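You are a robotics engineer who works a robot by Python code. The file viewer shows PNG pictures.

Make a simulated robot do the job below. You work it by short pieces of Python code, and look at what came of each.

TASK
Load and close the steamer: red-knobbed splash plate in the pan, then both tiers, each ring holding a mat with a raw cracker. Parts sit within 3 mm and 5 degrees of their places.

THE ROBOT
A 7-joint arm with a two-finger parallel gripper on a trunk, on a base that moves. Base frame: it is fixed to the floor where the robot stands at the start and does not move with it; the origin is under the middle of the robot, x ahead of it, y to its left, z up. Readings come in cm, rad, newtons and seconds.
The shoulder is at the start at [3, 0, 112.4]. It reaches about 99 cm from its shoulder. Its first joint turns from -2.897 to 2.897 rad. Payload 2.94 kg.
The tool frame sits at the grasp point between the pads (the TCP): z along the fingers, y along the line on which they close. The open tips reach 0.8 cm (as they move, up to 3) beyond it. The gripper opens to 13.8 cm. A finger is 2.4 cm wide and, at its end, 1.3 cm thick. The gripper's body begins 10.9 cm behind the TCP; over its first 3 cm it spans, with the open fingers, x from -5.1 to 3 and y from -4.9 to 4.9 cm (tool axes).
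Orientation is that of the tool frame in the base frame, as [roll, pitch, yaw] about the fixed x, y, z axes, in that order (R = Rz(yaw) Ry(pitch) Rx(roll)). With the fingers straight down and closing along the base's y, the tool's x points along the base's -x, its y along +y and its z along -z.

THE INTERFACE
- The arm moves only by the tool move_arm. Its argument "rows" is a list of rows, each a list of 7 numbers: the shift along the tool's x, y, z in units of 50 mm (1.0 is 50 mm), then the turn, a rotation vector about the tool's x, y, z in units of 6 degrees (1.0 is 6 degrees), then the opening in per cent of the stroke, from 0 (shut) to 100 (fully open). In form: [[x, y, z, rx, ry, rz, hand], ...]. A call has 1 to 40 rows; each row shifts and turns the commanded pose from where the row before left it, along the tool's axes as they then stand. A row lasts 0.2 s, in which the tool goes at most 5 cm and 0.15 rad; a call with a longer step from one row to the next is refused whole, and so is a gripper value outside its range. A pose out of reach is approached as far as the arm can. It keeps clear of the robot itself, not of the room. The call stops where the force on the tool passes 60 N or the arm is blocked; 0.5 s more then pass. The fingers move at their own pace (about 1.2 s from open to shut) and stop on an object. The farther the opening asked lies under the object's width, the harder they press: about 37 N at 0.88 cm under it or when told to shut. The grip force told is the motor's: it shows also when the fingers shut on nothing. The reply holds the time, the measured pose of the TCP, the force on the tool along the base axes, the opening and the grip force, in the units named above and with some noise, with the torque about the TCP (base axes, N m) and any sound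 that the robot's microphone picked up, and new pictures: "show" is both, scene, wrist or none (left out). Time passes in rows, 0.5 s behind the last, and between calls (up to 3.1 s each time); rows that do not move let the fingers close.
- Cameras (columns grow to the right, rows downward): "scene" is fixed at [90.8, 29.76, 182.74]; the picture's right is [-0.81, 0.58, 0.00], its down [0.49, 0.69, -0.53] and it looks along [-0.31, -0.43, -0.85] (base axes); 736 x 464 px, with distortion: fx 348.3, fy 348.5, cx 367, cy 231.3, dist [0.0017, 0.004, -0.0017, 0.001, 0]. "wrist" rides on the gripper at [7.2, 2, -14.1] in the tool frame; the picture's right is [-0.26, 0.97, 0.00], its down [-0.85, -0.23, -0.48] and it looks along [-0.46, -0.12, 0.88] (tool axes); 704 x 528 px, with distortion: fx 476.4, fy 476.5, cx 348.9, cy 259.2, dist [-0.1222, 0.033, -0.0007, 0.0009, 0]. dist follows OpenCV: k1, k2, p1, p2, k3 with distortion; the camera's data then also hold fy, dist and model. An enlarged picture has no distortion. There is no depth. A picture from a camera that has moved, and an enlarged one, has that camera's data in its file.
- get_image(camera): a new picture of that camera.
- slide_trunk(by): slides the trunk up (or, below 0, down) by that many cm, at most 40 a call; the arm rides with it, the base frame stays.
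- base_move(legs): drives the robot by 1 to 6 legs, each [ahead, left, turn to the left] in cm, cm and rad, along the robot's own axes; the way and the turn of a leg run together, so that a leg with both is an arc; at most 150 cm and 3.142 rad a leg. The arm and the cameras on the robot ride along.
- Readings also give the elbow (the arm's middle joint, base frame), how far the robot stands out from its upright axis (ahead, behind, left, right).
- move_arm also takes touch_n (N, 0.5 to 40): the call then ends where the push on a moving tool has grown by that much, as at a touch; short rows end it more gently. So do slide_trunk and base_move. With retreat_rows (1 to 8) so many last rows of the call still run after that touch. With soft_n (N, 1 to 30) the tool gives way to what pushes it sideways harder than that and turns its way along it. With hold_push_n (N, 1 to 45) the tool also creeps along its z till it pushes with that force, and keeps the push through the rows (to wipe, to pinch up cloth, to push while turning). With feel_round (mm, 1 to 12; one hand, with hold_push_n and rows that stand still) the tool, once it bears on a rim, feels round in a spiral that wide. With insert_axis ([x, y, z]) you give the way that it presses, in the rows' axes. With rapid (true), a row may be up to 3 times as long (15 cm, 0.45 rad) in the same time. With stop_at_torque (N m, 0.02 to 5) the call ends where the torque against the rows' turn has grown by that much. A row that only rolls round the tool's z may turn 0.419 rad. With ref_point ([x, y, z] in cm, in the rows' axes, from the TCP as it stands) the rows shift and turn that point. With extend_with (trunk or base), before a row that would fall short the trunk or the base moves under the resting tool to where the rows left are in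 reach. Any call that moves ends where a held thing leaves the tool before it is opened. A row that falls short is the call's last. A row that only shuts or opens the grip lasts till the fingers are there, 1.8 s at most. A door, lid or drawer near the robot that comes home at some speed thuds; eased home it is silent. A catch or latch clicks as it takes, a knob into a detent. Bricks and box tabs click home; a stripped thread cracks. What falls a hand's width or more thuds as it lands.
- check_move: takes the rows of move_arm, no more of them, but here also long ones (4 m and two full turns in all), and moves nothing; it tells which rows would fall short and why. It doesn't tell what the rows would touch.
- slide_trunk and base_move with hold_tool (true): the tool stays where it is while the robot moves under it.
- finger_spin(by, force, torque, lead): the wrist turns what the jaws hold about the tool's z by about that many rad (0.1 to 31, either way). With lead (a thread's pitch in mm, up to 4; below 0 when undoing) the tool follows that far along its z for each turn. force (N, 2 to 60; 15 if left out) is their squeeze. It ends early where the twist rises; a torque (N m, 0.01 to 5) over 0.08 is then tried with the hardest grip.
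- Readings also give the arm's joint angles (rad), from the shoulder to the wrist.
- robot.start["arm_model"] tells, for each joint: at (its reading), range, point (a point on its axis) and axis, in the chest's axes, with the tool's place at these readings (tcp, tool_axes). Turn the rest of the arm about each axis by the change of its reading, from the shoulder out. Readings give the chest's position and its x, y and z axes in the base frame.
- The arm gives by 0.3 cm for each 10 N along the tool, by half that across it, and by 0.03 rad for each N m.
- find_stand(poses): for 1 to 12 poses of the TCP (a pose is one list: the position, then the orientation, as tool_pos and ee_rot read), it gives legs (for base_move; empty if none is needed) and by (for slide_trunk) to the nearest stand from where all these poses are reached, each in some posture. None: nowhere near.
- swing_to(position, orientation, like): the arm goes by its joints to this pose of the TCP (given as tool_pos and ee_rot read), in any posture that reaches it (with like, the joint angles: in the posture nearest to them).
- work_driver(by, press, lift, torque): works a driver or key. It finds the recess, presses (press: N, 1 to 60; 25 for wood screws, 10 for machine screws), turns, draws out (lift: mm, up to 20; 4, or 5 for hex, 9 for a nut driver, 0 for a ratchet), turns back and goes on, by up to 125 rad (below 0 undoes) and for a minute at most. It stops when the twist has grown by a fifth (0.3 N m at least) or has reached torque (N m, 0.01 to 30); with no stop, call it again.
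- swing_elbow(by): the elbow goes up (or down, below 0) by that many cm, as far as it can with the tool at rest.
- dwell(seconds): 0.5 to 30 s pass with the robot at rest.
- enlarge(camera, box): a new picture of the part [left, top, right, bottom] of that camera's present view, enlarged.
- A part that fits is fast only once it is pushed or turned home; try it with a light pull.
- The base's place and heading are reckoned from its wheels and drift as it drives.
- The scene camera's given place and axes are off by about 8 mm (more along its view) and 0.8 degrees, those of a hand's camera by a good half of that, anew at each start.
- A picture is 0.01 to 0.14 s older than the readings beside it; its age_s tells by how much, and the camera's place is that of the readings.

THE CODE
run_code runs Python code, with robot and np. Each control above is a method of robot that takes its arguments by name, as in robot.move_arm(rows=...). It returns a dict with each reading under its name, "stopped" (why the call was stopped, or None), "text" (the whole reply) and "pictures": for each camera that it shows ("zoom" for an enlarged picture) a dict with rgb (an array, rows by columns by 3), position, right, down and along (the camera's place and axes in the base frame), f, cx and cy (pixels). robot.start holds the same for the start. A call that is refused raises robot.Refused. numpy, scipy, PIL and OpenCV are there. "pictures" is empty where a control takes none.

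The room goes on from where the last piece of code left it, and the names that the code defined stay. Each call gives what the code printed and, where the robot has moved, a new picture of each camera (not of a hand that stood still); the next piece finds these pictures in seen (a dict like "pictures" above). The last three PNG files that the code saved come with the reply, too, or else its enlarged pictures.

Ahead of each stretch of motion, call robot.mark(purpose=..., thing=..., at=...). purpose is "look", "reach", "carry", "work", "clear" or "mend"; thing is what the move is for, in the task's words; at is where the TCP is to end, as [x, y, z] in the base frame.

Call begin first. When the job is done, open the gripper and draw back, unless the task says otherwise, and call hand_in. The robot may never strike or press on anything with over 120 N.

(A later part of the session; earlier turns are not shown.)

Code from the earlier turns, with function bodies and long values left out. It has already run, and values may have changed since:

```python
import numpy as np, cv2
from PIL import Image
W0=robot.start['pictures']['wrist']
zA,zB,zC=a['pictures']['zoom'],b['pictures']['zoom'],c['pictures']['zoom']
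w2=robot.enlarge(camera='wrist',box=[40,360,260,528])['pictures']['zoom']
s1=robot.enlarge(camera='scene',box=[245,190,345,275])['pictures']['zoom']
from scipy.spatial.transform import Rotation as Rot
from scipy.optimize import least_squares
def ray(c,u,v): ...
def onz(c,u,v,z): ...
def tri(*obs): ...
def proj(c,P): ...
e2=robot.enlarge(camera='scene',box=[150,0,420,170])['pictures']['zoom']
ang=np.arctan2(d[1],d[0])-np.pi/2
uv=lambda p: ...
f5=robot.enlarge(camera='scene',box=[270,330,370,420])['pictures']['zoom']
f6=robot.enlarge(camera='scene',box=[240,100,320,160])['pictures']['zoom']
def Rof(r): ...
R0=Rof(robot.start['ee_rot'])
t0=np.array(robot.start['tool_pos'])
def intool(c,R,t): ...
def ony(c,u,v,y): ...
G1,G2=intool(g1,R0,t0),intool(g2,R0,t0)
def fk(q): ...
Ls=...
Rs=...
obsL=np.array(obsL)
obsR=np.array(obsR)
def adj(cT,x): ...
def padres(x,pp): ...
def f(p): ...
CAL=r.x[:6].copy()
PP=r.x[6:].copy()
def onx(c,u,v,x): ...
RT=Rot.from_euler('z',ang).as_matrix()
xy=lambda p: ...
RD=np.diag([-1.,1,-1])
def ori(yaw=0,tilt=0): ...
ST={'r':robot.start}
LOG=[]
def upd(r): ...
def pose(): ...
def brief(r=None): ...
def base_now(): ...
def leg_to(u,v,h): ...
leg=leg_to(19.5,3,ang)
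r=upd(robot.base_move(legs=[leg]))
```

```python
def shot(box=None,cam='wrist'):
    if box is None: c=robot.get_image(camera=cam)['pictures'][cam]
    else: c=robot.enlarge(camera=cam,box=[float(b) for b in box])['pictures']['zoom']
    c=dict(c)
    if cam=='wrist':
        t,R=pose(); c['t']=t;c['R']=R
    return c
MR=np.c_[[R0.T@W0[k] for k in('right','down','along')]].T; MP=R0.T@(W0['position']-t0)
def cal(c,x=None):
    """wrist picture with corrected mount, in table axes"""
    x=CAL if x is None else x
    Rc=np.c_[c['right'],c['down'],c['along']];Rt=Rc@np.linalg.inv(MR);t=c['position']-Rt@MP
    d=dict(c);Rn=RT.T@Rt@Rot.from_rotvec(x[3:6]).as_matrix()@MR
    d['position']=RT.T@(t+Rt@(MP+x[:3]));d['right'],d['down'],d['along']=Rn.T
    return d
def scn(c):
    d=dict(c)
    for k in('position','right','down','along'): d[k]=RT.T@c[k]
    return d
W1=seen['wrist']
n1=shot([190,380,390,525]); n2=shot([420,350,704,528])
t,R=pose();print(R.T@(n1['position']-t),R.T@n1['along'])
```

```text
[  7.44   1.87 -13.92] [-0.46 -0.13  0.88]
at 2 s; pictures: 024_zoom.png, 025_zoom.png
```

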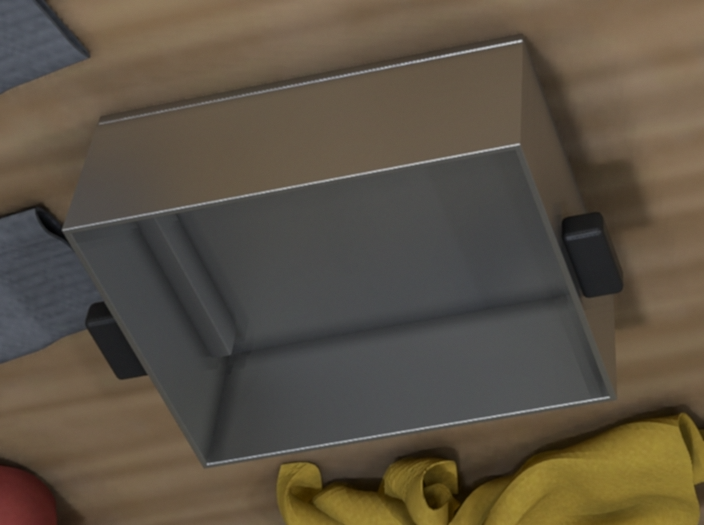

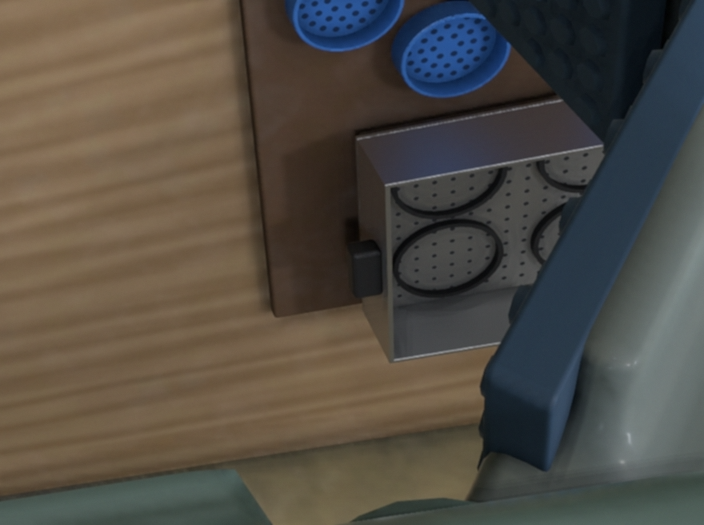

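```python
for i in range(3):
    q=robot.get_image(camera='wrist');c_=q['pictures']['wrist'];print(c_['position'],np.round(c_['along'],4).tolist(),list(q.keys()))
print(W1['position'],np.round(W1['along'],4).tolist(), n1['position'],n2['position'])
N1=cal(n1);ZC=scn(f6);W2_=cal(w2)
for nm,pa,pb in [('rim near +v',(519,144),(523,284)),('rim far +v',(613,398),(219,339)),('rim near -v',(63,229),(469,57)),('rim far -v',(206,466),(186,105)),('bot near +v',(522,40),(540,361))]:
    print(nm,*tri((N1,*pa),(ZC,*pb)))
for z in (83,84,85,86):
    P=np.array([onz(N1,*p,z) for p in [(519,144),(613,398),(206,466),(63,229)]]);print(z,P.mean(0),np.linalg.norm(P-np.roll(P,1,0),axis=1))
print(tri((N1,519,144),(W2_,487,201)),tri((N1,613,398),(W2_,502,409)),tri((N1,522,40),(W2_,521,114)))
```

```text
[ 12.5  -45.   127.51] [0.3854, -0.2767, -0.8803] ['stopped', 'text', 'taken', 'pictures']
[ 12.5  -45.   127.51] [0.3854, -0.2767, -0.8803] ['stopped', 'text', 'taken', 'pictures']
[ 12.5  -45.   127.51] [0.3854, -0.2767, -0.8803] ['stopped', 'text', 'taken', 'pictures']
[ 12.5  -45.   127.51] [0.3854, -0.2767, -0.8803] [ 12.5  -45.   127.51] [ 12.5  -45.   127.51]
rim near +v [ 73.21 -51.38  82.22] [0.28, 0.28]
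rim far +v [ 89.2  -51.58  82.08] [0.26, 0.26]
rim near -v [ 73.24 -70.71  81.96] [0.38, 0.38]
rim far -v [ 89.1  -70.54  82.05] [0.31, 0.31]
bot near +v [ 73.18 -51.41  76.53] [0.24, 0.24]
83 [ 80.46 -60.86  83.  ] [19.02 15.57 18.7  15.62]
84 [ 79.28 -60.33  84.  ] [18.59 15.22 18.28 15.27]
85 [ 78.09 -59.81  85.  ] [18.16 14.87 17.86 14.91]
86 [ 76.91 -59.28  86.  ] [17.74 14.52 17.44 14.56]
(array([ 68.94, -50.08,  86.82]), [0.11, 0.11]) (array([ 83.04, -50.2 ,  86.92]), [0.09, 0.09]) (array([ 69.16, -50.17,  81.37]), [0.12, 0.12])
at 2 s; pictures: none, as the robot has not moved
```

```python
from scipy.spatial.transform import Slerp
CMD={'p':None,'R':None,'w':13.8}
def cmd_from_meas():
    CMD['p'],CMD['R']=pose()
def plan(wps,speed=22.,acc=45.,blend=3.,vend=None,wspeed=0.6):
    """wps: list of (uvz, R or None, width or None); rounded polyline with eased speed"""
    P=[CMD['p']];Rr=[CMD['R']];Wd=[CMD['w']]
    for p,R,w in wps:
        P.append(xy(p));Rr.append(Rr[-1] if R is None else R);Wd.append(Wd[-1] if w is None else w)
    P=np.array(P);n=len(P)-1;sl=Slerp(np.arange(n+1),Rot.from_matrix(np.array(Rr)))
    L=np.maximum(np.linalg.norm(np.diff(P,axis=0),axis=1),1e-6)
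    s=np.linspace(0,n,n*200+1);X=np.array([np.interp(s,np.arange(n+1),P[:,k]) for k in range(3)]).T
    for i in range(1,n):
        bl=blend[i-1] if np.ndim(blend) else blend
        a_=min(bl/L[i-1],.5);b_=min(bl/L[i],.5)
        if bl<=0: continue
        A=P[i]+(P[i-1]-P[i])*a_;B=P[i]+(P[i+1]-P[i])*b_
        m=(s>=i-a_)&(s<=i+b_);tt=np.where(s[m]<i,.5*(s[m]-i+a_)/a_,.5+.5*(s[m]-i)/b_)[:,None]
        X[m]=(1-tt)**2*A+2*tt*(1-tt)*P[i]+tt**2*B
    Q=sl(s);dth=(Q[:-1].inv()*Q[1:]).magnitude();dx=np.linalg.norm(np.diff(X,axis=0),axis=1)
    ds=np.maximum(np.maximum(dx,dth*speed/wspeed),1e-7)
    v=np.full(len(s),float(speed));v[0]=1.5;v[-1]=1.0
    d_=np.diff(X,axis=0)/np.maximum(dx,1e-9)[:,None];kap=np.linalg.norm(np.diff(d_,axis=0),axis=1)/np.maximum(.5*(ds[1:]+ds[:-1]),1e-6)
    v[1:-1]=np.minimum(v[1:-1],np.maximum(3,np.sqrt(acc/np.maximum(kap,1e-6))))
    if vend: v[s>=n-1+0.0]=np.minimum(v[s>=n-1+0.0],vend)
    for i in range(1,len(s)): v[i]=min(v[i],np.sqrt(v[i-1]**2+2*acc*ds[i-1]))
    for i in range(len(s)-2,-1,-1): v[i]=min(v[i],np.sqrt(v[i+1]**2+2*acc*ds[i]))
    T=np.r_[0,np.cumsum(2*ds/(v[1:]+v[:-1]))];N=max(1,int(np.ceil(T[-1]/.2)))
    sk=np.interp(np.arange(1,N+1)*T[-1]/N,T,s);rows=[];p,R=P[0],Rr[0]
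    for si in sk:
        pn=np.array([np.interp(si,s,X[:,k]) for k in range(3)]);Rn=sl(min(si,n)).as_matrix()
        w=Wd[min(n,int(np.ceil(si-1e-9)))]
        rows.append([*(R.T@(pn-p)/5),*(Rot.from_matrix(R.T@Rn).as_rotvec()/np.radians(6)),float(np.clip(w/13.8*100,0,100))]);p,R=pn,Rn
    return [[float(x) for x in r_] for r_ in rows],P[-1],Rr[-1],Wd[-1]
def go(wps,still=0,opts={},**kw):
    rows,p,R,w=plan(wps,**kw);rows+=[[0,0,0,0,0,0,rows[-1][6]]]*still
    r=upd(robot.move_arm(rows=rows,**opts));CMD['w']=w
    if r['stopped']: cmd_from_meas()
    else: CMD['p'],CMD['R']=p,R
    pm,Rm=pose();brief(r);print('    rows',len(rows),'err',uv(pm-p),np.degrees(RT.T@Rot.from_matrix(Rm@R.T).as_rotvec()))
    return r
def chk(wps,**kw):
    rows=plan(wps,**kw)[0];print(len(rows),robot.check_move(rows=rows)['text'])
def mark(purpose,thing,at): robot.mark(purpose=purpose,thing=thing,at=[float(x) for x in xy(at)])
cmd_from_meas()
chk([((60,3,101),ori(0,5),5.5),((77,35,90),ori(0,10),None),((83.4,38.9,82),None,None)])
```

```text
25 every row is in reach
at 2 s; pictures: scene, wrist
```

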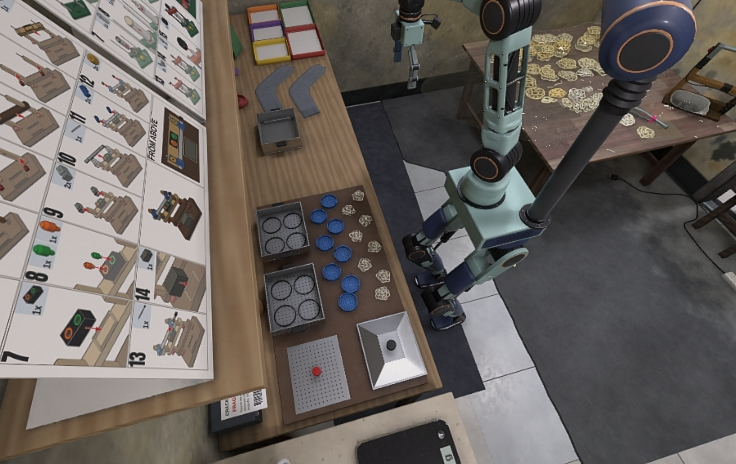

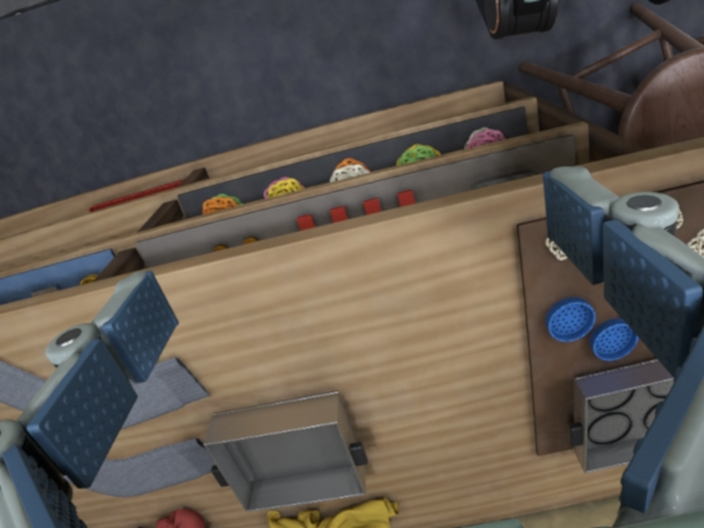

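```python
mark('reach','splash plate',(83.4,38.9,82))
r=go([((60,3,101),ori(0,3),13.8)])
A0=shot();A1=shot([0,0,704,528])
def camtool(c):
    Rc=np.c_[c['right'],c['down'],c['along']];Rt=Rc@np.linalg.inv(MR);return c['position']-Rt@MP,Rt
print(uv(camtool(A0)[0]),uv(pose()[0]))
```

```text
t 5.0 uvz [ 59.92   3.06 100.91] roll,tilt,yaw [-0.26  2.86  0.08] w 13.81 grip 0.0 F [ 0.2  -0.25 -0.6 ] T [-0.02  0.02  0.  ] stop None
    ['joint angles: [0.279, 0.119, 0.302, 2.15, -0.054, 0.827, 0.058]', "joints allow a turn about the tool's z of: [2.967, -3.142]"]
    rows 14 err [-0.08  0.06 -0.09] [-0.26  0.14  0.07]
[ 59.91   3.11 100.88] [ 59.92   3.06 100.91]
at 5 s; pictures: scene, wrist, 033_zoom.png
```

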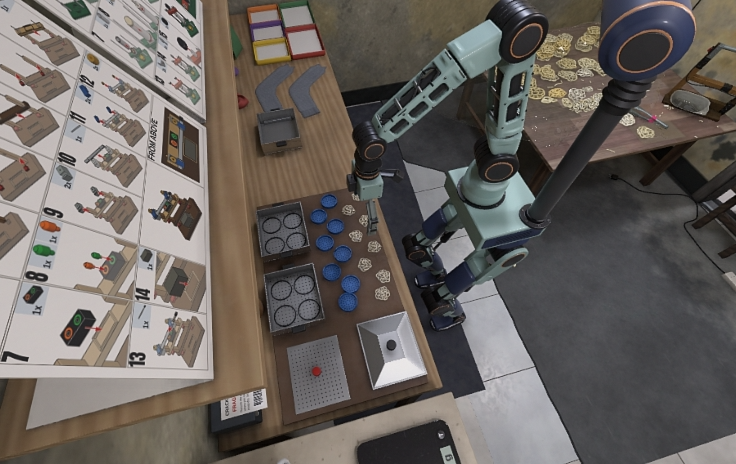

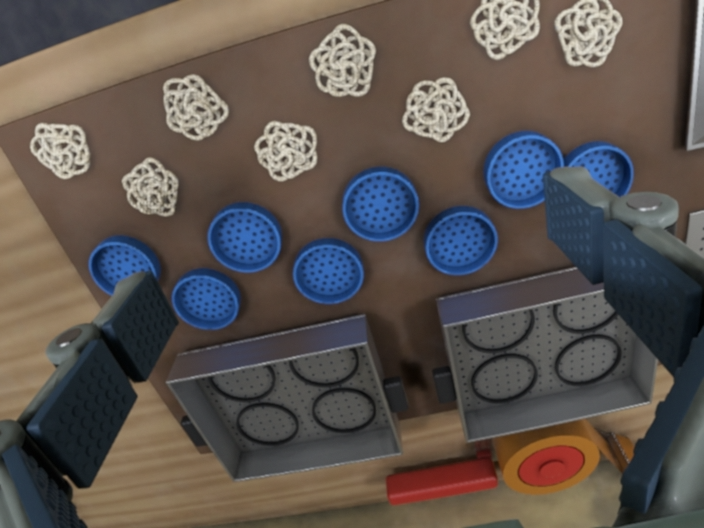

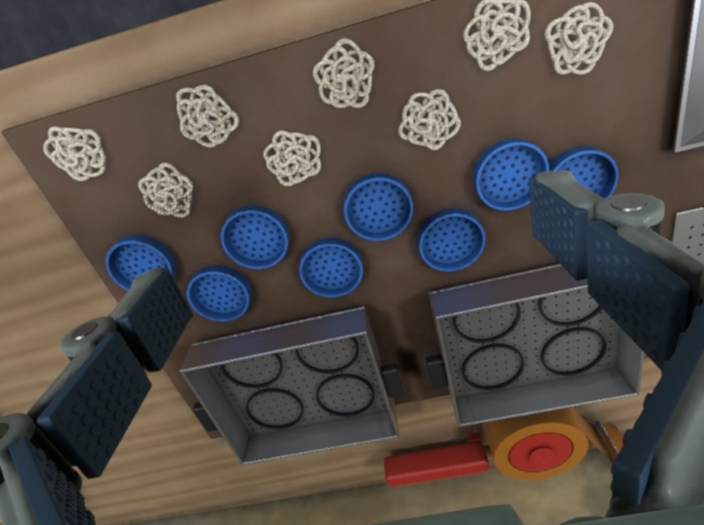

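```python
A2=shot([160,300,420,490]);A3=shot([420,255,670,445]);A4=shot([270,140,510,320])
```

```text
at 5 s; pictures: 035_zoom.png, 036_zoom.png, 037_zoom.png
```

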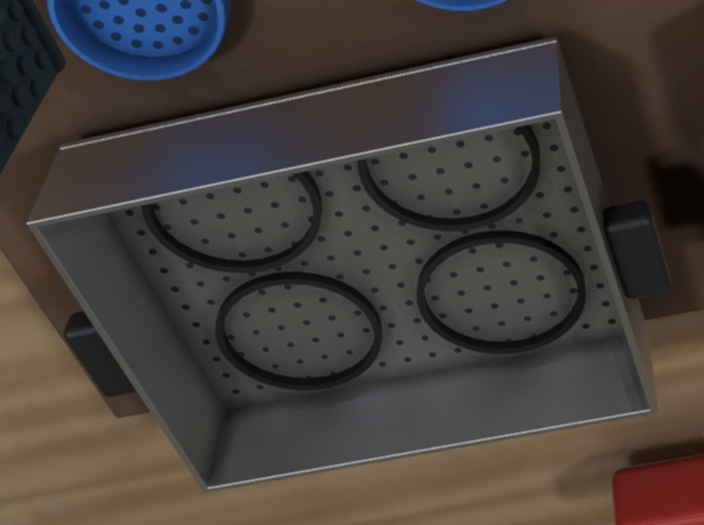

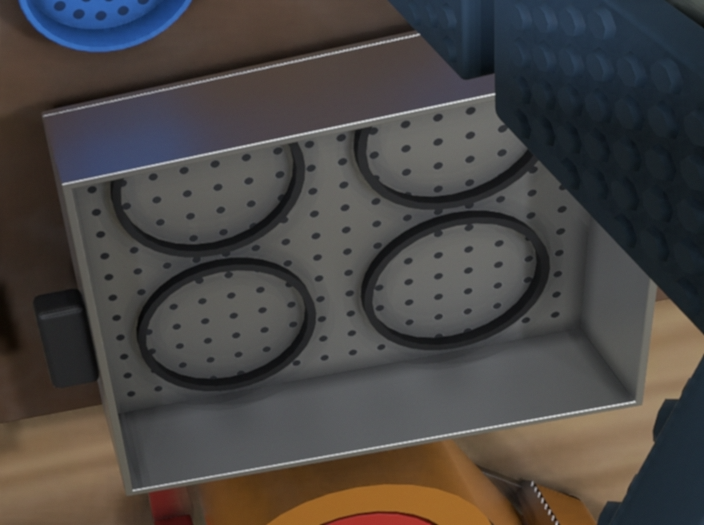

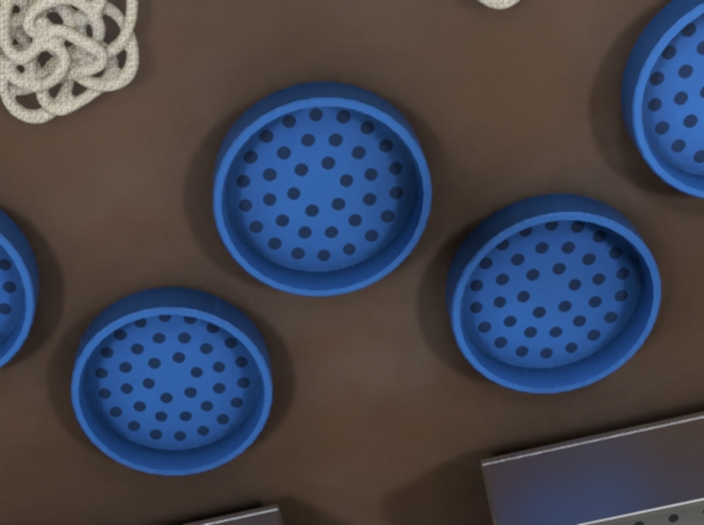

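```python
A5=shot([20,60,340,340]);A6=shot([290,0,660,215])
Image.fromarray(A5['rgb']).save('a5.png');Image.fromarray(A6['rgb']).save('a6.png')
```

```text
at 5 s; pictures: a5.png, a6.png
```

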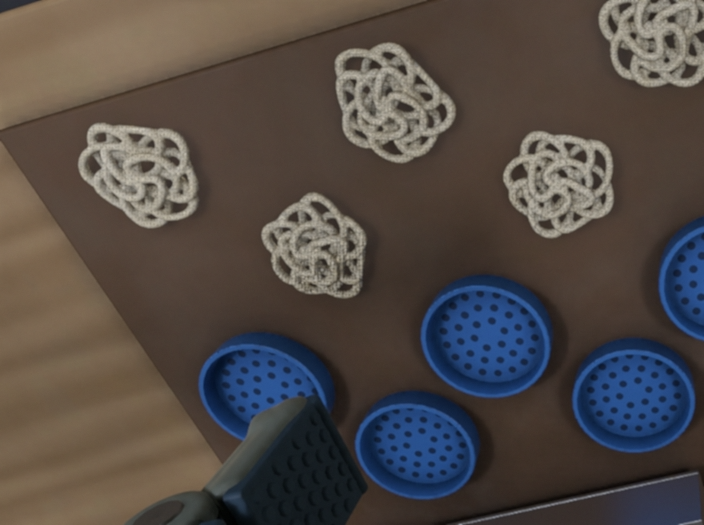

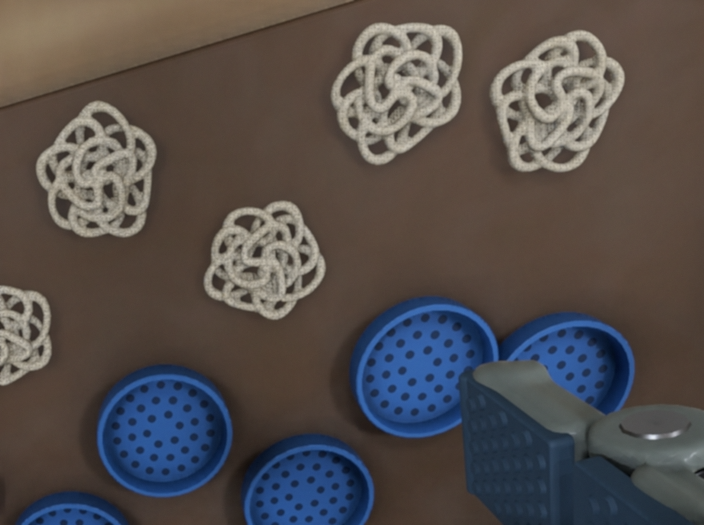

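```python
N2=cal(n2);a2=cal(A2);a3=cal(A3);a5=cal(A5);S1=scn(s1)
for nm,pa,pb in [('rim near -v',(385,185),(28,223)),('rim far -v',(392,361),(206,490)),('bot near -v',(356,136),(61,148))]:
    print(nm,*tri((N2,*pa),(a2,*pb)))
print('board far',tri((N2,274,316),(a2,116,417)), 'board near',tri((cal(W1),518,225),(a5,0,129)))
for z in (81.5,82,82.5):
    P=np.array([onz(a2,*p,z) for p in [(28,223),(560,112),(652,411),(206,490)]]);print(z,P.mean(0),np.linalg.norm(P-np.roll(P,1,0),axis=1))
r=go([((77,35,89),ori(0,10),6.0)])
B0=shot()
```

```text
rim near -v [ 78.16 -19.18  82.87] [0.29, 0.29]
rim far -v [ 94.02 -19.05  82.71] [0.36, 0.36]
bot near -v [ 78.07 -19.18  79.02] [0.36, 0.36]
board far (array([ 94.5 , -24.75,  77.74]), [0.38, 0.38]) board near (array([ 53.22, -24.61,  78.21]), [0.12, 0.12])
81.5 [ 87.98 -10.38  81.5 ] [16.56 20.13 16.53 19.71]
82 [ 87.44 -10.15  82.  ] [16.31 19.82 16.28 19.41]
82.5 [86.89 -9.91 82.5 ] [16.06 19.52 16.03 19.12]
t 7.8 uvz [76.93 35.1  88.88] roll,tilt,yaw [-0.21 10.26 -0.26] w 6.02 grip 0.0 F [0.1  0.57 0.2 ] T [ 0.02 -0.02  0.02] stop None
    ['joint angles: [-0.41, 0.871, 0.258, 1.342, -0.401, 0.834, 0.827]', "joints allow a turn about the tool's z of: [2.967, -4.189]"]
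    rows 11 err [-0.07  0.1  -0.12] [-0.2  -0.26 -0.3 ]
at 8 s; pictures: scene, wrist
```

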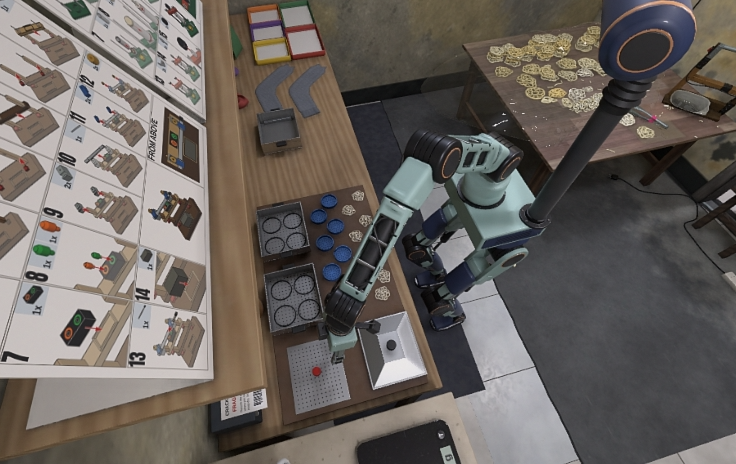

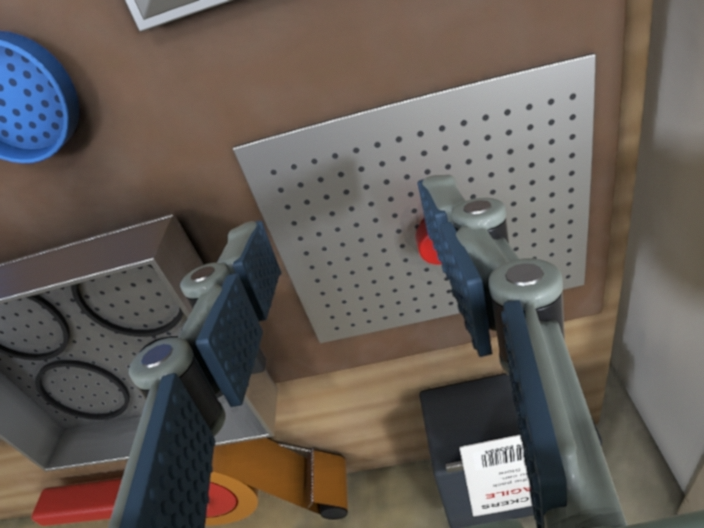

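```python
B1=shot([220,40,620,360]);B2=shot([0,200,300,490]);B3=shot([380,165,520,290])
```

```text
at 8 s; pictures: 043_zoom.png, 044_zoom.png, 045_zoom.png
```

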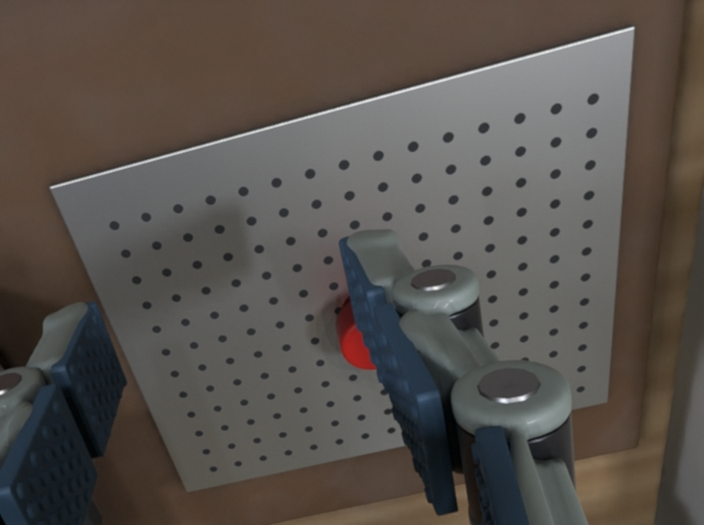

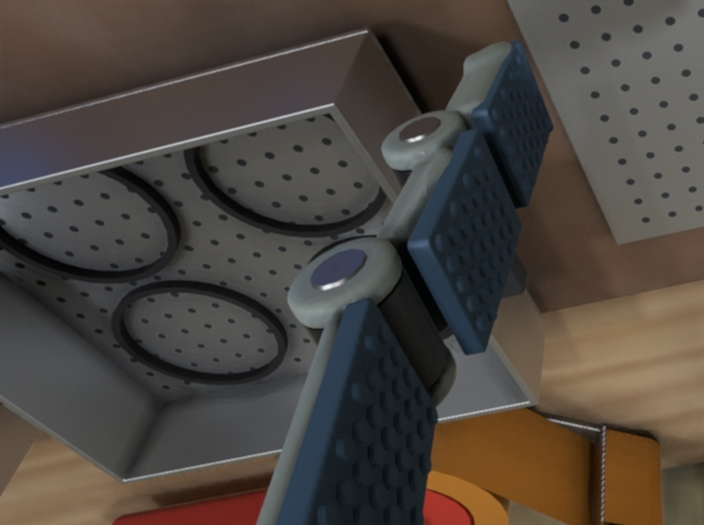

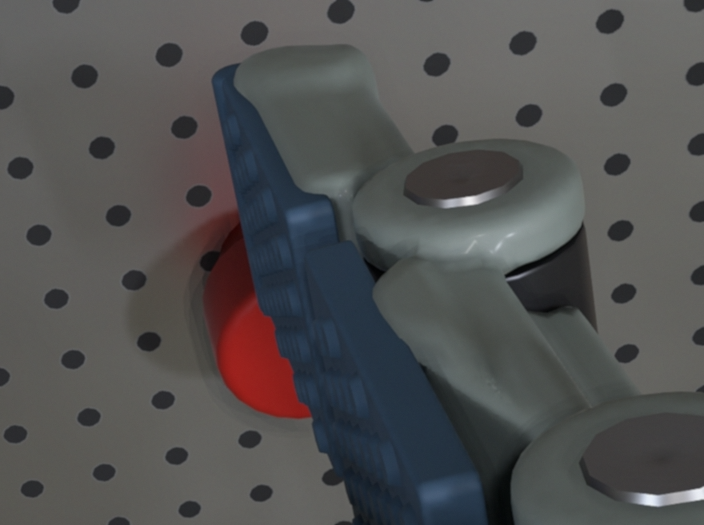

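```python
b0,b1,b2,b3=[cal(c_) for c_ in (B0,B1,B2,B3)];a0=cal(A0)
M=[('B far -v',[(A3,130,493),(B2,124,481)]),('B far +v',[(A3,640,402),(B2,532,403)]),
('B in floor',[(A3,120,414),(B2,162,402)]),
('A near -v',[(n2,385,185),(A2,28,223)]),('A far -v',[(n2,392,361),(A2,206,490)]),('A bot',[(n2,356,136),(A2,61,148)]),
('board far',[(n2,274,316),(A2,116,417)]),('board near',[(W1,518,225),(A5,0,129)]),
('plate c',[(A0,689,213),(B1,51,187)]),('lid c',[(A0,687,150),(B0,139,31)])]
for nm,ob in M: print(nm,*tri(*[(cal(o[0]),o[1],o[2]) for o in ob]))
for z in (77.5,78,78.5):
    P=np.array([onz(b1,*p,z) for p in [(51,187),(634,28),(608,402),(186,491)]]);print(z,P.mean(0),np.linalg.norm(P-np.roll(P,1,0),axis=1),np.degrees(np.arctan2(*(P[1]-P[0])[:2])),np.degrees(np.arctan2(*(P[2]-P[3])[:2])),np.degrees(np.arctan2(*(P[3]-P[0])[1::-1])),np.degrees(np.arctan2(*(P[2]-P[1])[1::-1])))
def tcam(c): 
    t,R=camtool(c);return adj(intool(c,R,t),CAL)
print('tips w6',[ony(tcam(B2),*p,-3.01) for p in [(520,43),(553,127),(488,112),(527,204)]],ony(tcam(B3),213,78,3.01))
```

```text
B far -v [93.73  6.7  83.54] [0.09, 0.09]
B far +v [93.64 25.31 83.66] [0.13, 0.13]
B in floor [93.27  7.12 80.18] [0.07, 0.07]
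A near -v [ 78.16 -19.18  82.87] [0.29, 0.29]
A far -v [ 94.02 -19.05  82.71] [0.36, 0.36]
A bot [ 78.07 -19.18  79.02] [0.36, 0.36]
board far [ 94.5  -24.75  77.74] [0.38, 0.38]
board near [ 53.22 -24.61  78.21] [0.12, 0.12]
plate c [75.78 29.86 79.02] [0.13, 0.13]
lid c [69.18 28.43 80.1 ] [0.08, 0.08]
77.5 [84.57 38.96 77.5 ] [15.97 19.46 16.03 19.43] 0.5762776310078304 0.7496688098218052 -0.573903380078467 -0.6769352626081386
78 [84.22 38.92 78.  ] [15.64 19.06 15.69 19.03] 0.5762776310078498 0.7496688098218167 -0.5739033800784629 -0.6769352626081274
78.5 [83.87 38.89 78.5 ] [15.31 18.65 15.36 18.62] 0.5762776310078263 0.7496688098217411 -0.5739033800784715 -0.6769352626081423
tips w6 [array([ 1.18, -3.01,  2.52]), array([-1.11, -3.01,  2.56]), array([ 1.27, -3.01, -0.97]), array([-0.89, -3.01, -0.98])] [1.24 3.01 2.34]
at 8 s; pictures: none, as the robot has not moved
```

```python
def BA(M,extra=None,sig=1.0,verbose=True):
    P0=np.array([tri(*[(cal(o[0]),o[1],o[2]) for o in ob])[0] for nm,ob in M])
    def f(p):
        x=p[:6];P=p[10:].reshape(-1,3);res=[padres(x,p[6:10])/2.5,x[:3]/0.3,x[3:6]/0.007,[p[9]/0.05]]
        for (nm,ob),X in zip(M,P):
            for c_,u_,v_ in ob:
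                cc=cal(c_,x);dist_=np.linalg.norm(X-cc['position'])
                res.append((proj(cc,X)[0]-[u_,v_])/cc['f']/np.hypot(sig/cc['f']*1.2,0.04/dist_))
        if extra: res.append(extra(dict(zip([m[0] for m in M],P))))
        return np.concatenate(res)
    r=least_squares(f,np.r_[CAL,PP,P0.ravel()]);sd=np.sqrt(np.diag(np.linalg.inv(r.jac.T@r.jac)))
    if verbose:
        print(np.round(r.x[:10],4).tolist(),'\n',np.round(sd[:10],4).tolist(),'cost',2*r.cost)
        for (nm,ob),X in zip(M,r.x[10:].reshape(-1,3)): print(nm,X,[np.round(proj(cal(c_,r.x[:6]),X)[0]-[u_,v_],1).tolist() for c_,u_,v_ in ob])
    return r.x
def ex(P): return np.array([P['B far -v'][2]-P['B far +v'][2],P['A near -v'][2]-P['A far -v'][2],P['A far -v'][2]-P['B far -v'][2],P['board far'][2]-P['board near'][2]])/0.03
xx=BA(M,ex)
```

```text
[0.0804, 0.1303, 0.3429, -0.0045, -0.0017, -0.0007, 0.4167, 0.4247, -2.2622, 0.0044] 
 [0.0541, 0.0372, 0.2695, 0.0017, 0.0015, 0.001, 0.0039, 0.0038, 0.2792, 0.049] cost 112.52686008712598
B far -v [94.08  6.78 83.65] [[-1.5, -2.8], [1.4, 1.8]]
B far +v [94.07 25.45 83.7 ] [[-3.7, -2.2], [4.1, -0.3]]
B in floor [93.61  7.24 80.35] [[-0.5, -2.5], [0.5, 2.5]]
A near -v [ 78.32 -18.9   83.55] [[3.6, 2.0], [-3.0, 0.2]]
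A far -v [ 94.12 -18.81  83.58] [[2.8, 2.6], [-2.3, -0.9]]
A bot [ 78.52 -18.97  79.46] [[-0.0, 2.9], [-0.0, -2.5]]
board far [ 95.07 -24.57  78.31] [[-0.8, 2.4], [0.6, -2.3]]
board near [ 53.77 -24.26  78.3 ] [[1.4, 0.1], [-0.6, 0.3]]
plate c [76.   29.96 79.14] [[-0.0, 0.1], [-0.0, -0.1]]
lid c [69.44 28.54 80.09] [[0.0, -0.1], [-0.0, 0.0]]
at 8 s; pictures: none, as the robot has not moved
```

```python
CAL=xx[:6].copy();PP=xx[6:10].copy()
print('tips w13.8',[ony(adj(G1,CAL),*p,-6.9) for p in [(405,55),(505,240)]],[ony(adj(G2,CAL),*p,6.9) for p in [(135,78),(149,305)]])
print('tips w6',[ony(tcam(B2),*p,-3.01) for p in [(520,43),(553,127)]],ony(tcam(B3),213,78,3.01))
b1,b3=cal(B1),cal(B3)
def rect(P):
    P=np.array(P);c_=P.mean(0);e=np.roll(P,-1,0)-P
    an=[(np.degrees(np.arctan2(x[1],x[0]))+45)%90-45 for x in e]
    return c_,np.linalg.norm(e,axis=1),np.array(an)
for z in (78.8,79.1): print(z,*rect([onz(b1,*p,z) for p in [(51,187),(634,28),(608,402),(186,491)]]))
from PIL import ImageDraw
def circ(c_,r_,z,n=72): 
    a_=np.linspace(0,2*np.pi,n+1);return np.c_[c_[0]+r_*np.cos(a_),c_[1]+r_*np.sin(a_),np.full(n+1,z)]
def fitc(cam,pts,z,r_=None):
    P=np.array([onz(cam,*p,z)[:2] for p in pts])
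    if r_ is None: s=least_squares(lambda q:np.linalg.norm(P-q[:2],axis=1)-q[2],[*P.mean(0),1.5])
    else: s=least_squares(lambda q:np.linalg.norm(P-q[:2],axis=1)-r_,P.mean(0))
    return s.x,np.round(np.std(s.fun),3)
for z in (80.5,81,81.5,82): print(z,fitc(b3,[(218,365),(232,395),(262,413),(300,417),(222,330),(250,303)],z,1.15))
F5=scn(f5);print(rect([onz(F5,*p,79.1) for p in [(198,91),(453,25),(522,352),(245,432)]]))
for z in (80.5,81,81.5,82): print(z,fitc(F5,[(328,210),(350,187),(373,208),(351,232)],z))
```

```text
tips w13.8 [array([ 1.19, -6.9 ,  0.74]), array([-1.21, -6.9 ,  0.72])] [array([1.18, 6.9 , 0.65]), array([-1.26,  6.9 ,  0.73])]
tips w6 [array([ 1.12, -3.01,  2.78]), array([-1.18, -3.01,  2.79])] [1.19 3.01 2.57]
78.8 [83.85 38.9  78.8 ] [18.23 15.3  18.42 15.21] [-0.51 -0.08 -0.8  -0.76]
79.1 [83.63 38.88 79.1 ] [17.99 15.1  18.17 15.01] [-0.51 -0.08 -0.8  -0.76]
80.5 (array([84.23, 38.82]), np.float64(0.017))
81 (array([83.82, 38.82]), np.float64(0.019))
81.5 (array([83.41, 38.81]), np.float64(0.024))
82 (array([83.  , 38.81]), np.float64(0.031))
(array([83.36, 39.11, 79.1 ]), array([14.78, 17.71, 14.7 , 17.75]), array([-0.39, -0.47, -0.21, -0.22]))
80.5 (array([83.38, 38.95,  1.18]), np.float64(0.031))
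81 (array([83.33, 39.05,  1.18]), np.float64(0.031))
81.5 (array([83.29, 39.16,  1.17]), np.float64(0.031))
82 (array([83.25, 39.26,  1.17]), np.float64(0.031))
at 8 s; pictures: none, as the robot has not moved
```

```python
def tipz(w): return 2.95-9+np.sqrt(81-(w/2-1)**2)
def resync():
    """make the bookkeeping of the commanded pose follow the measured one"""
    CMD['p'],CMD['R']=pose()
resync()
Rk=ori(-0.5,10)
r=go([((82.5,38.88,86.6),Rk,4.6),((83.22,38.88,82.55),None,None)],vend=8,blend=2.5)
C1=shot([230,120,520,340])
```

```text
t 9.5 uvz [83.22 38.93 82.66] roll,tilt,yaw [ 0.21  9.85 -0.26] w 4.62 grip 0.0 F [-0.76  0.03 -0.7 ] T [ 0.02 -0.02  0.02] stop None
    ['joint angles: [-0.459, 1.192, 0.25, 0.885, -0.391, 0.956, 0.752]', "joints allow a turn about the tool's z of: [2.618, -4.014]"]
    rows 6 err [0.   0.05 0.11] [0.2  0.14 0.28]
at 9 s; pictures: scene, wrist, 047_zoom.png
```

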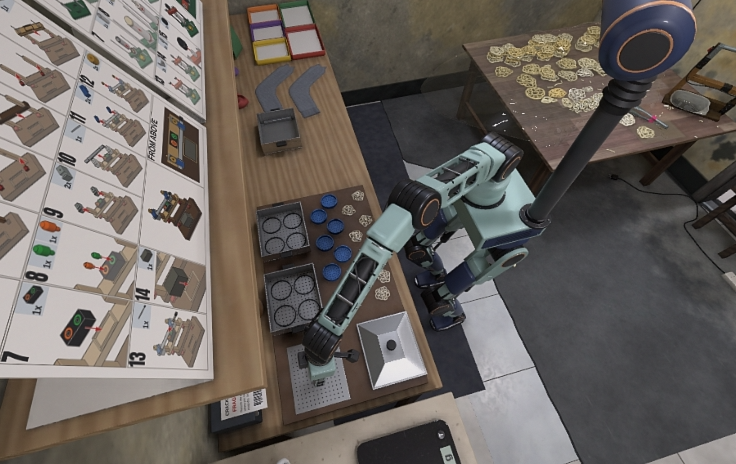

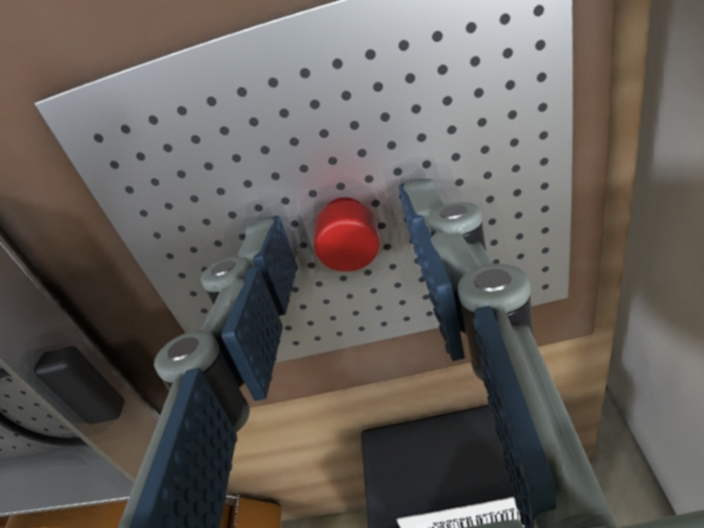

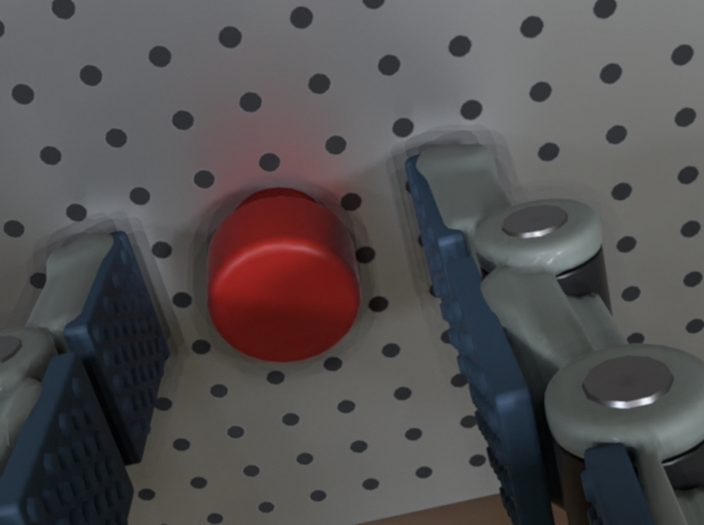

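```python
C0=shot();C2=shot([20,0,600,400])
def blobs(c,amin=8,amax=400):
    g=cv2.cvtColor(c['rgb'],cv2.COLOR_RGB2GRAY).astype(np.float32);bg=cv2.medianBlur(g.astype(np.uint8),25).astype(np.float32)
    d=(bg-g)/np.maximum(bg,1);m=(d>0.25).astype(np.uint8);n,lab,st,ce=cv2.connectedComponentsWithStats(m);out=[]
    for i in range(1,n):
        x,y,w,h,a_=st[i]
        if amin<=a_<=amax and a_>0.6*w*h and .5<w/h<2.2:
            mm=cv2.dilate((lab==i).astype(np.uint8),np.ones((3,3)))>0;yy,xx_=np.nonzero(mm);wt=np.clip(d[mm],0,None);out.append((np.sum(xx_*wt)/wt.sum(),np.sum(yy*wt)/wt.sum()))
    return np.array(out)
def gridmatch(c,z,org,sp,yaw,nu=12,nv=16):
    cc=cal(c);bl=blobs(c);P=np.array([onz(cc,*p,z)[:2] for p in bl]);Rz=Rot.from_euler('z',yaw,degrees=True).as_matrix()[:2,:2]
    G=(P-org)@Rz/sp;I=np.round(G);ok=(np.abs(G-I).max(1)<.3)&(I[:,0]>=0)&(I[:,0]<nu)&(I[:,1]>=0)&(I[:,1]<nv)
    return I[ok],bl[ok],G[ok]-I[ok]
print(onz(cal(B1),114,225,79.1),onz(cal(B1),593,99,79.1),onz(cal(B1),213,469,79.1),onz(cal(C0),98,138,79.1),onz(cal(C0),539,10,79.1))
o_=onz(cal(B1),114,225,79.1)[:2]
GM=[(c_,)+gridmatch(c_,79.1,o_,1.015,-0.5) for c_ in (B1,C2)]
for g in GM: print(len(g[1]),g[3].mean(0),g[3].std(0))
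```

```text
[77.85 31.37 79.1 ] [77.99 46.84 79.1 ] [90.05 31.27 79.1 ] [77.75 31.45 79.1 ] [77.83 46.84 79.1 ]
60 [0.03 0.08] [0.18 0.15]
61 [0.06 0.03] [0.15 0.17]
at 9 s; pictures: 050_zoom.png
```

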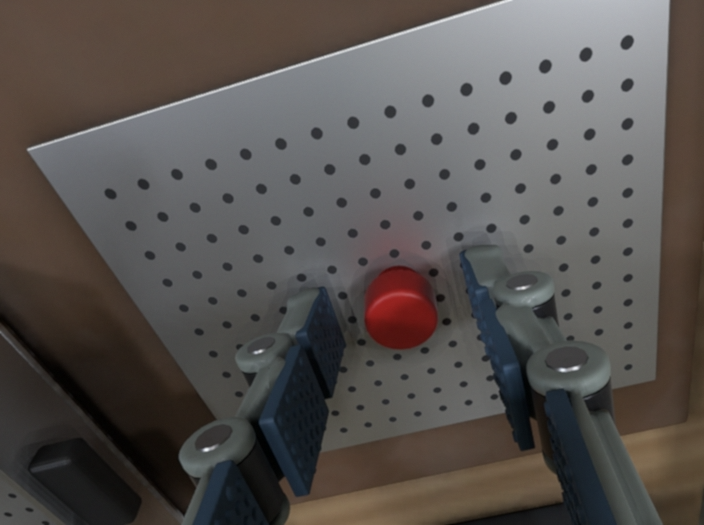

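```python
def pnp_grid(c,I,px,sp=1.1,x=None):
    cc=cal(c,x);X=np.c_[I*sp,np.zeros(len(I))]
    p0=onz(cc,*px[0],79.1)-X[0]
    s=least_squares(lambda q:(proj(cc,Rot.from_rotvec(q[3:]).apply(X)+q[:3])-px).ravel(),[*p0,0,0,0],loss='soft_l1',f_scale=.3)
    return s.x[:3],np.degrees(s.x[3:]),np.std(s.fun)
GM=[(c_,)+gridmatch(c_,79.1,o_,1.105,-0.5,12,15) for c_ in (B1,C2)]
for g in GM: print(len(g[1]),g[3].mean(0),g[3].std(0),pnp_grid(g[0],g[1],g[2]), uv(camtool(g[0])[0]),uv(g[0]['t']),np.degrees(RT.T@Rot.from_matrix(camtool(g[0])[1]@g[0]['R'].T).as_rotvec()))
```

```text
139 [ 0.01 -0.  ] [0.01 0.01] (array([77.83, 31.39, 79.17]), array([ 0.11, -0.18, -0.41]), np.float64(0.16081089608553759)) [77.03 35.05 89.03] [76.93 35.1  88.88] [-0.09  0.07 -0.04]
131 [-0.15  0.04] [0.02 0.03] (array([77.76, 31.43, 79.05]), array([ 0.1 , -0.1 , -0.31]), np.float64(0.18925088962825337)) [83.15 38.88 82.59] [83.22 38.93 82.66] [-0.13  0.   -0.08]
at 9 s; pictures: none, as the robot has not moved
```

```python
def grip(w,n=1,**o):
    r=upd(robot.move_arm(rows=[[0,0,0,0,0,0,float(w/13.8*100)]]*n,**o));CMD['w']=w;brief(r);return r
r=grip(1.2)
D0=shot([20,0,600,400])
g=gridmatch(D0,79.1,o_,1.1,-0.4,12,15);print(len(g[0]),pnp_grid(D0,g[0],g[1]))
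assert 1.9<r['width']<2.6
mark('carry','splash plate',(80.6,-60,85))
r=go([((82.6,38.9,91.5),None,None),((74,5,93),None,None),((68,-20,93),None,None)],blend=[4,10])
```

```text
t 10.2 uvz [83.22 38.94 82.64] roll,tilt,yaw [ 0.21  9.85 -0.26] w 2.39 grip 37.2 F [-1.01 -0.17 -0.6 ] T [0.   0.   0.05] stop None
    ['mean force: [0.0, 0.12, -0.18]', 'joint angles: [-0.459, 1.192, 0.25, 0.885, -0.391, 0.956, 0.752]', "joints allow a turn about the tool's z of: [2.618, -4.014]"]
128 (array([77.76, 31.41, 79.04]), array([ 0.1 , -0.08, -0.3 ]), np.float64(0.12439787884526785))
t 14.4 uvz [ 68.39 -20.16  93.23] roll,tilt,yaw [ 0.09  9.63 -0.14] w 2.39 grip 37.3 F [-0.22 -0.83 -2.5 ] T [-0.02 -0.03 -0.03] stop None
    ['joint angles: [0.838, 0.546, 0.419, 1.847, -0.222, 0.648, -0.316]', "joints allow a turn about the tool's z of: [4.363, -3.316]"]
    rows 19 err [ 0.39 -0.16  0.23] [0.09 0.37 0.37]
at 14 s; pictures: scene, wrist, 052_zoom.png
```

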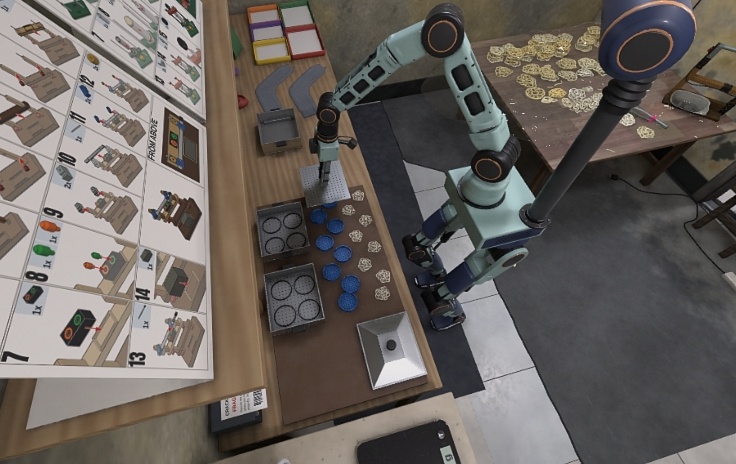

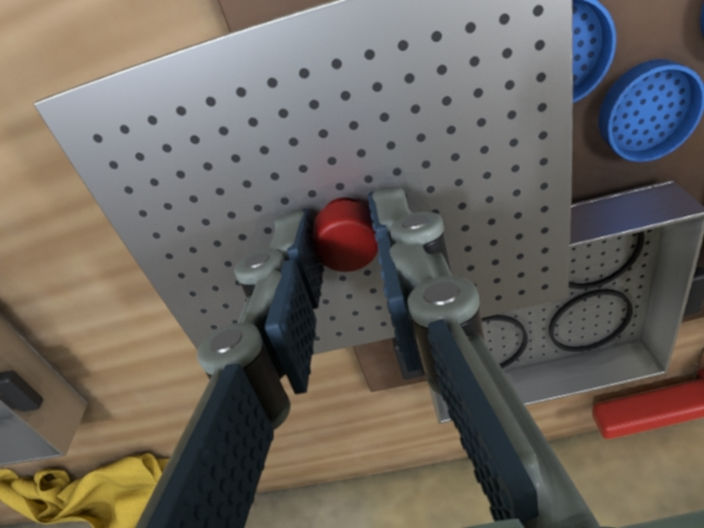

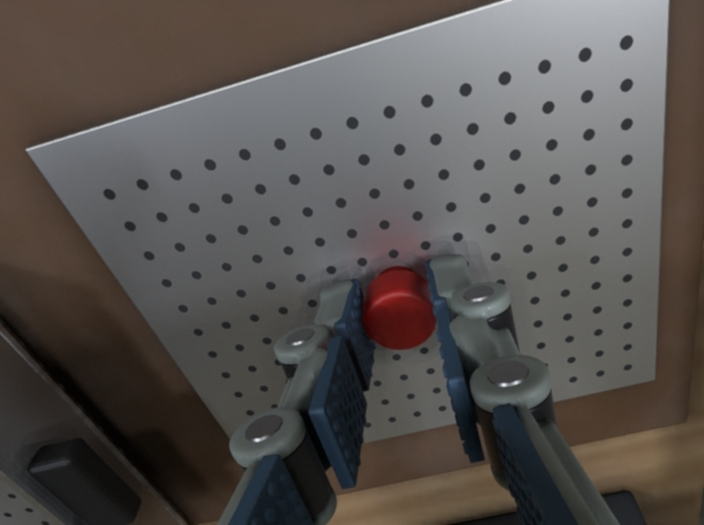

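```python
E0=shot();E1=shot([420,160,704,440]);E2=shot([560,0,704,175])
a2,a3,a4,b2=[cal(c_) for c_ in (A2,A3,A4,B2)]
def draw(c,curves,name,scale=1.5,cam=None):
    cc=cam or cal(c);im=Image.fromarray(c['rgb']).resize((int(c['rgb'].shape[1]*scale),int(c['rgb'].shape[0]*scale)),Image.LANCZOS);d=ImageDraw.Draw(im)
    for k,P in enumerate(curves):
        q=(proj(cc,P)+.5)*scale-.5
        for a_ in q: d.ellipse([a_[0]-.7,a_[1]-.7,a_[0]+.7,a_[1]+.7],fill=['red','yellow','lime','cyan','magenta'][k%5])
    im.save(name)
# ring B far-right: outer top edge, seen in two views
for z in (80.2,80.5,80.8):
    print(z,fitc(a3,[(137,335),(160,375),(210,390),(280,372),(314,315)],z),fitc(b2,[(112,320),(135,357),(210,383),(265,376),(287,345)],z))
for z in (80,80.3,80.6): print(z,fitc(a4,[(215,195),(322,296),(431,190),(325,97),(250,265),(400,260)],z))
```

```text
80.2 (array([90.28, 11.9 ,  3.41]), np.float64(0.066)) (array([90.02, 11.68,  3.42]), np.float64(0.005))
80.5 (array([89.94, 11.84,  3.38]), np.float64(0.065)) (array([89.69, 12.04,  3.37]), np.float64(0.005))
80.8 (array([89.6 , 11.78,  3.35]), np.float64(0.065)) (array([89.37, 12.41,  3.32]), np.float64(0.004))
80 (array([68.16,  3.98,  2.97]), np.float64(0.059))
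80.3 (array([68.02,  3.99,  2.94]), np.float64(0.058))
80.6 (array([67.88,  4.  ,  2.91]), np.float64(0.058))
at 14 s; pictures: 056_zoom.png, 057_zoom.png
```

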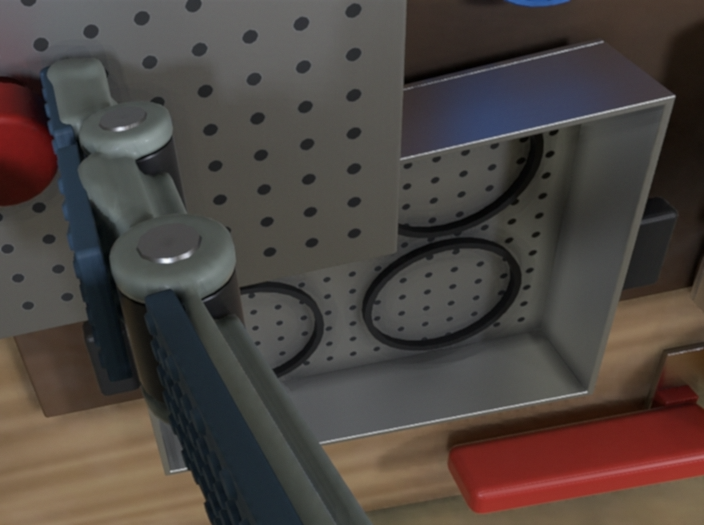

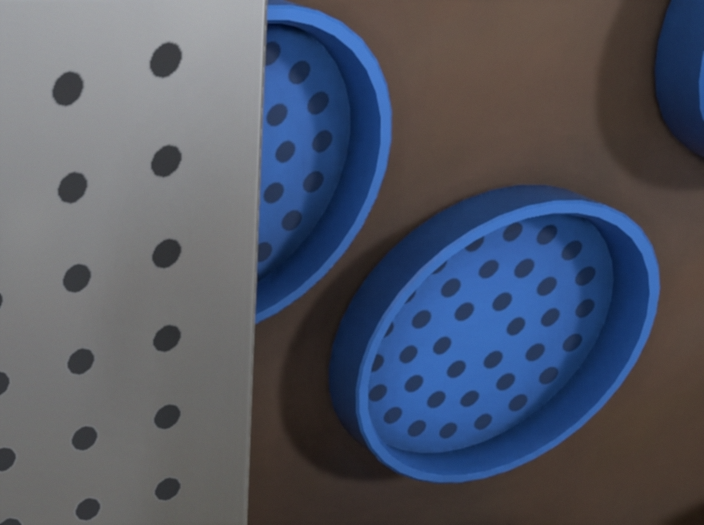

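```python
p,h0=base_now();print(uv(np.r_[p,0]),h0)
leg=leg_to(19.8,-22,h0);print(leg)
r=upd(robot.base_move(legs=[leg]));brief(r);print(uv(np.array(r['chest position'])),base_now()[1])
```

```text
[19.14  2.88  0.  ] -0.3556573115712437
[0.5472273810050511, -24.882116853320646, 0.0]
t 17.2 uvz [ 68.75 -44.98  93.09] roll,tilt,yaw [-0.03  9.91 -0.43] w 2.39 grip 36.7 F [ 0.37  1.   -1.2 ] T [-0.04  0.01  0.  ] stop None
    ['joint angles: [0.836, 0.545, 0.419, 1.847, -0.222, 0.648, -0.312]']
[ 19.44 -21.89 112.45] -0.3586302241208906
at 17 s; pictures: scene, wrist
```

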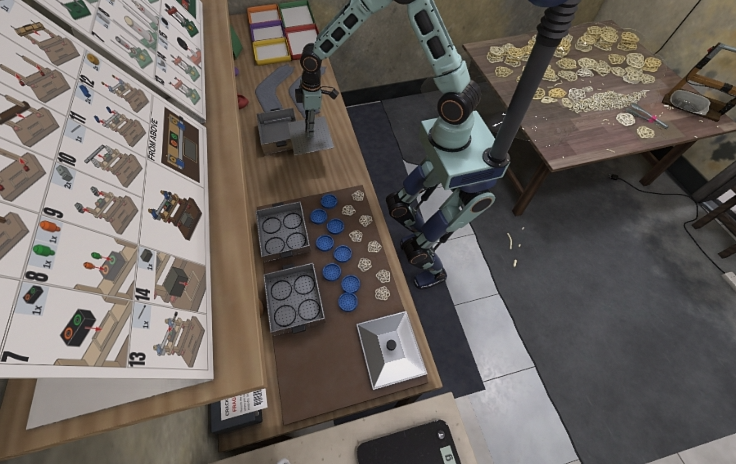

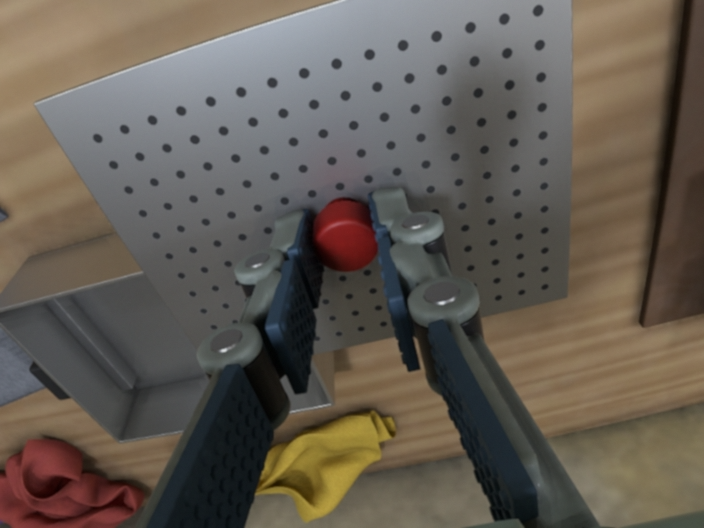

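```python
F0=shot();F1=shot([0,220,230,460]);F2=shot([270,340,400,440]);F3=shot([240,100,345,165],'scene')
```

```text
at 17 s; pictures: 061_zoom.png, 062_zoom.png, 063_zoom.png
```

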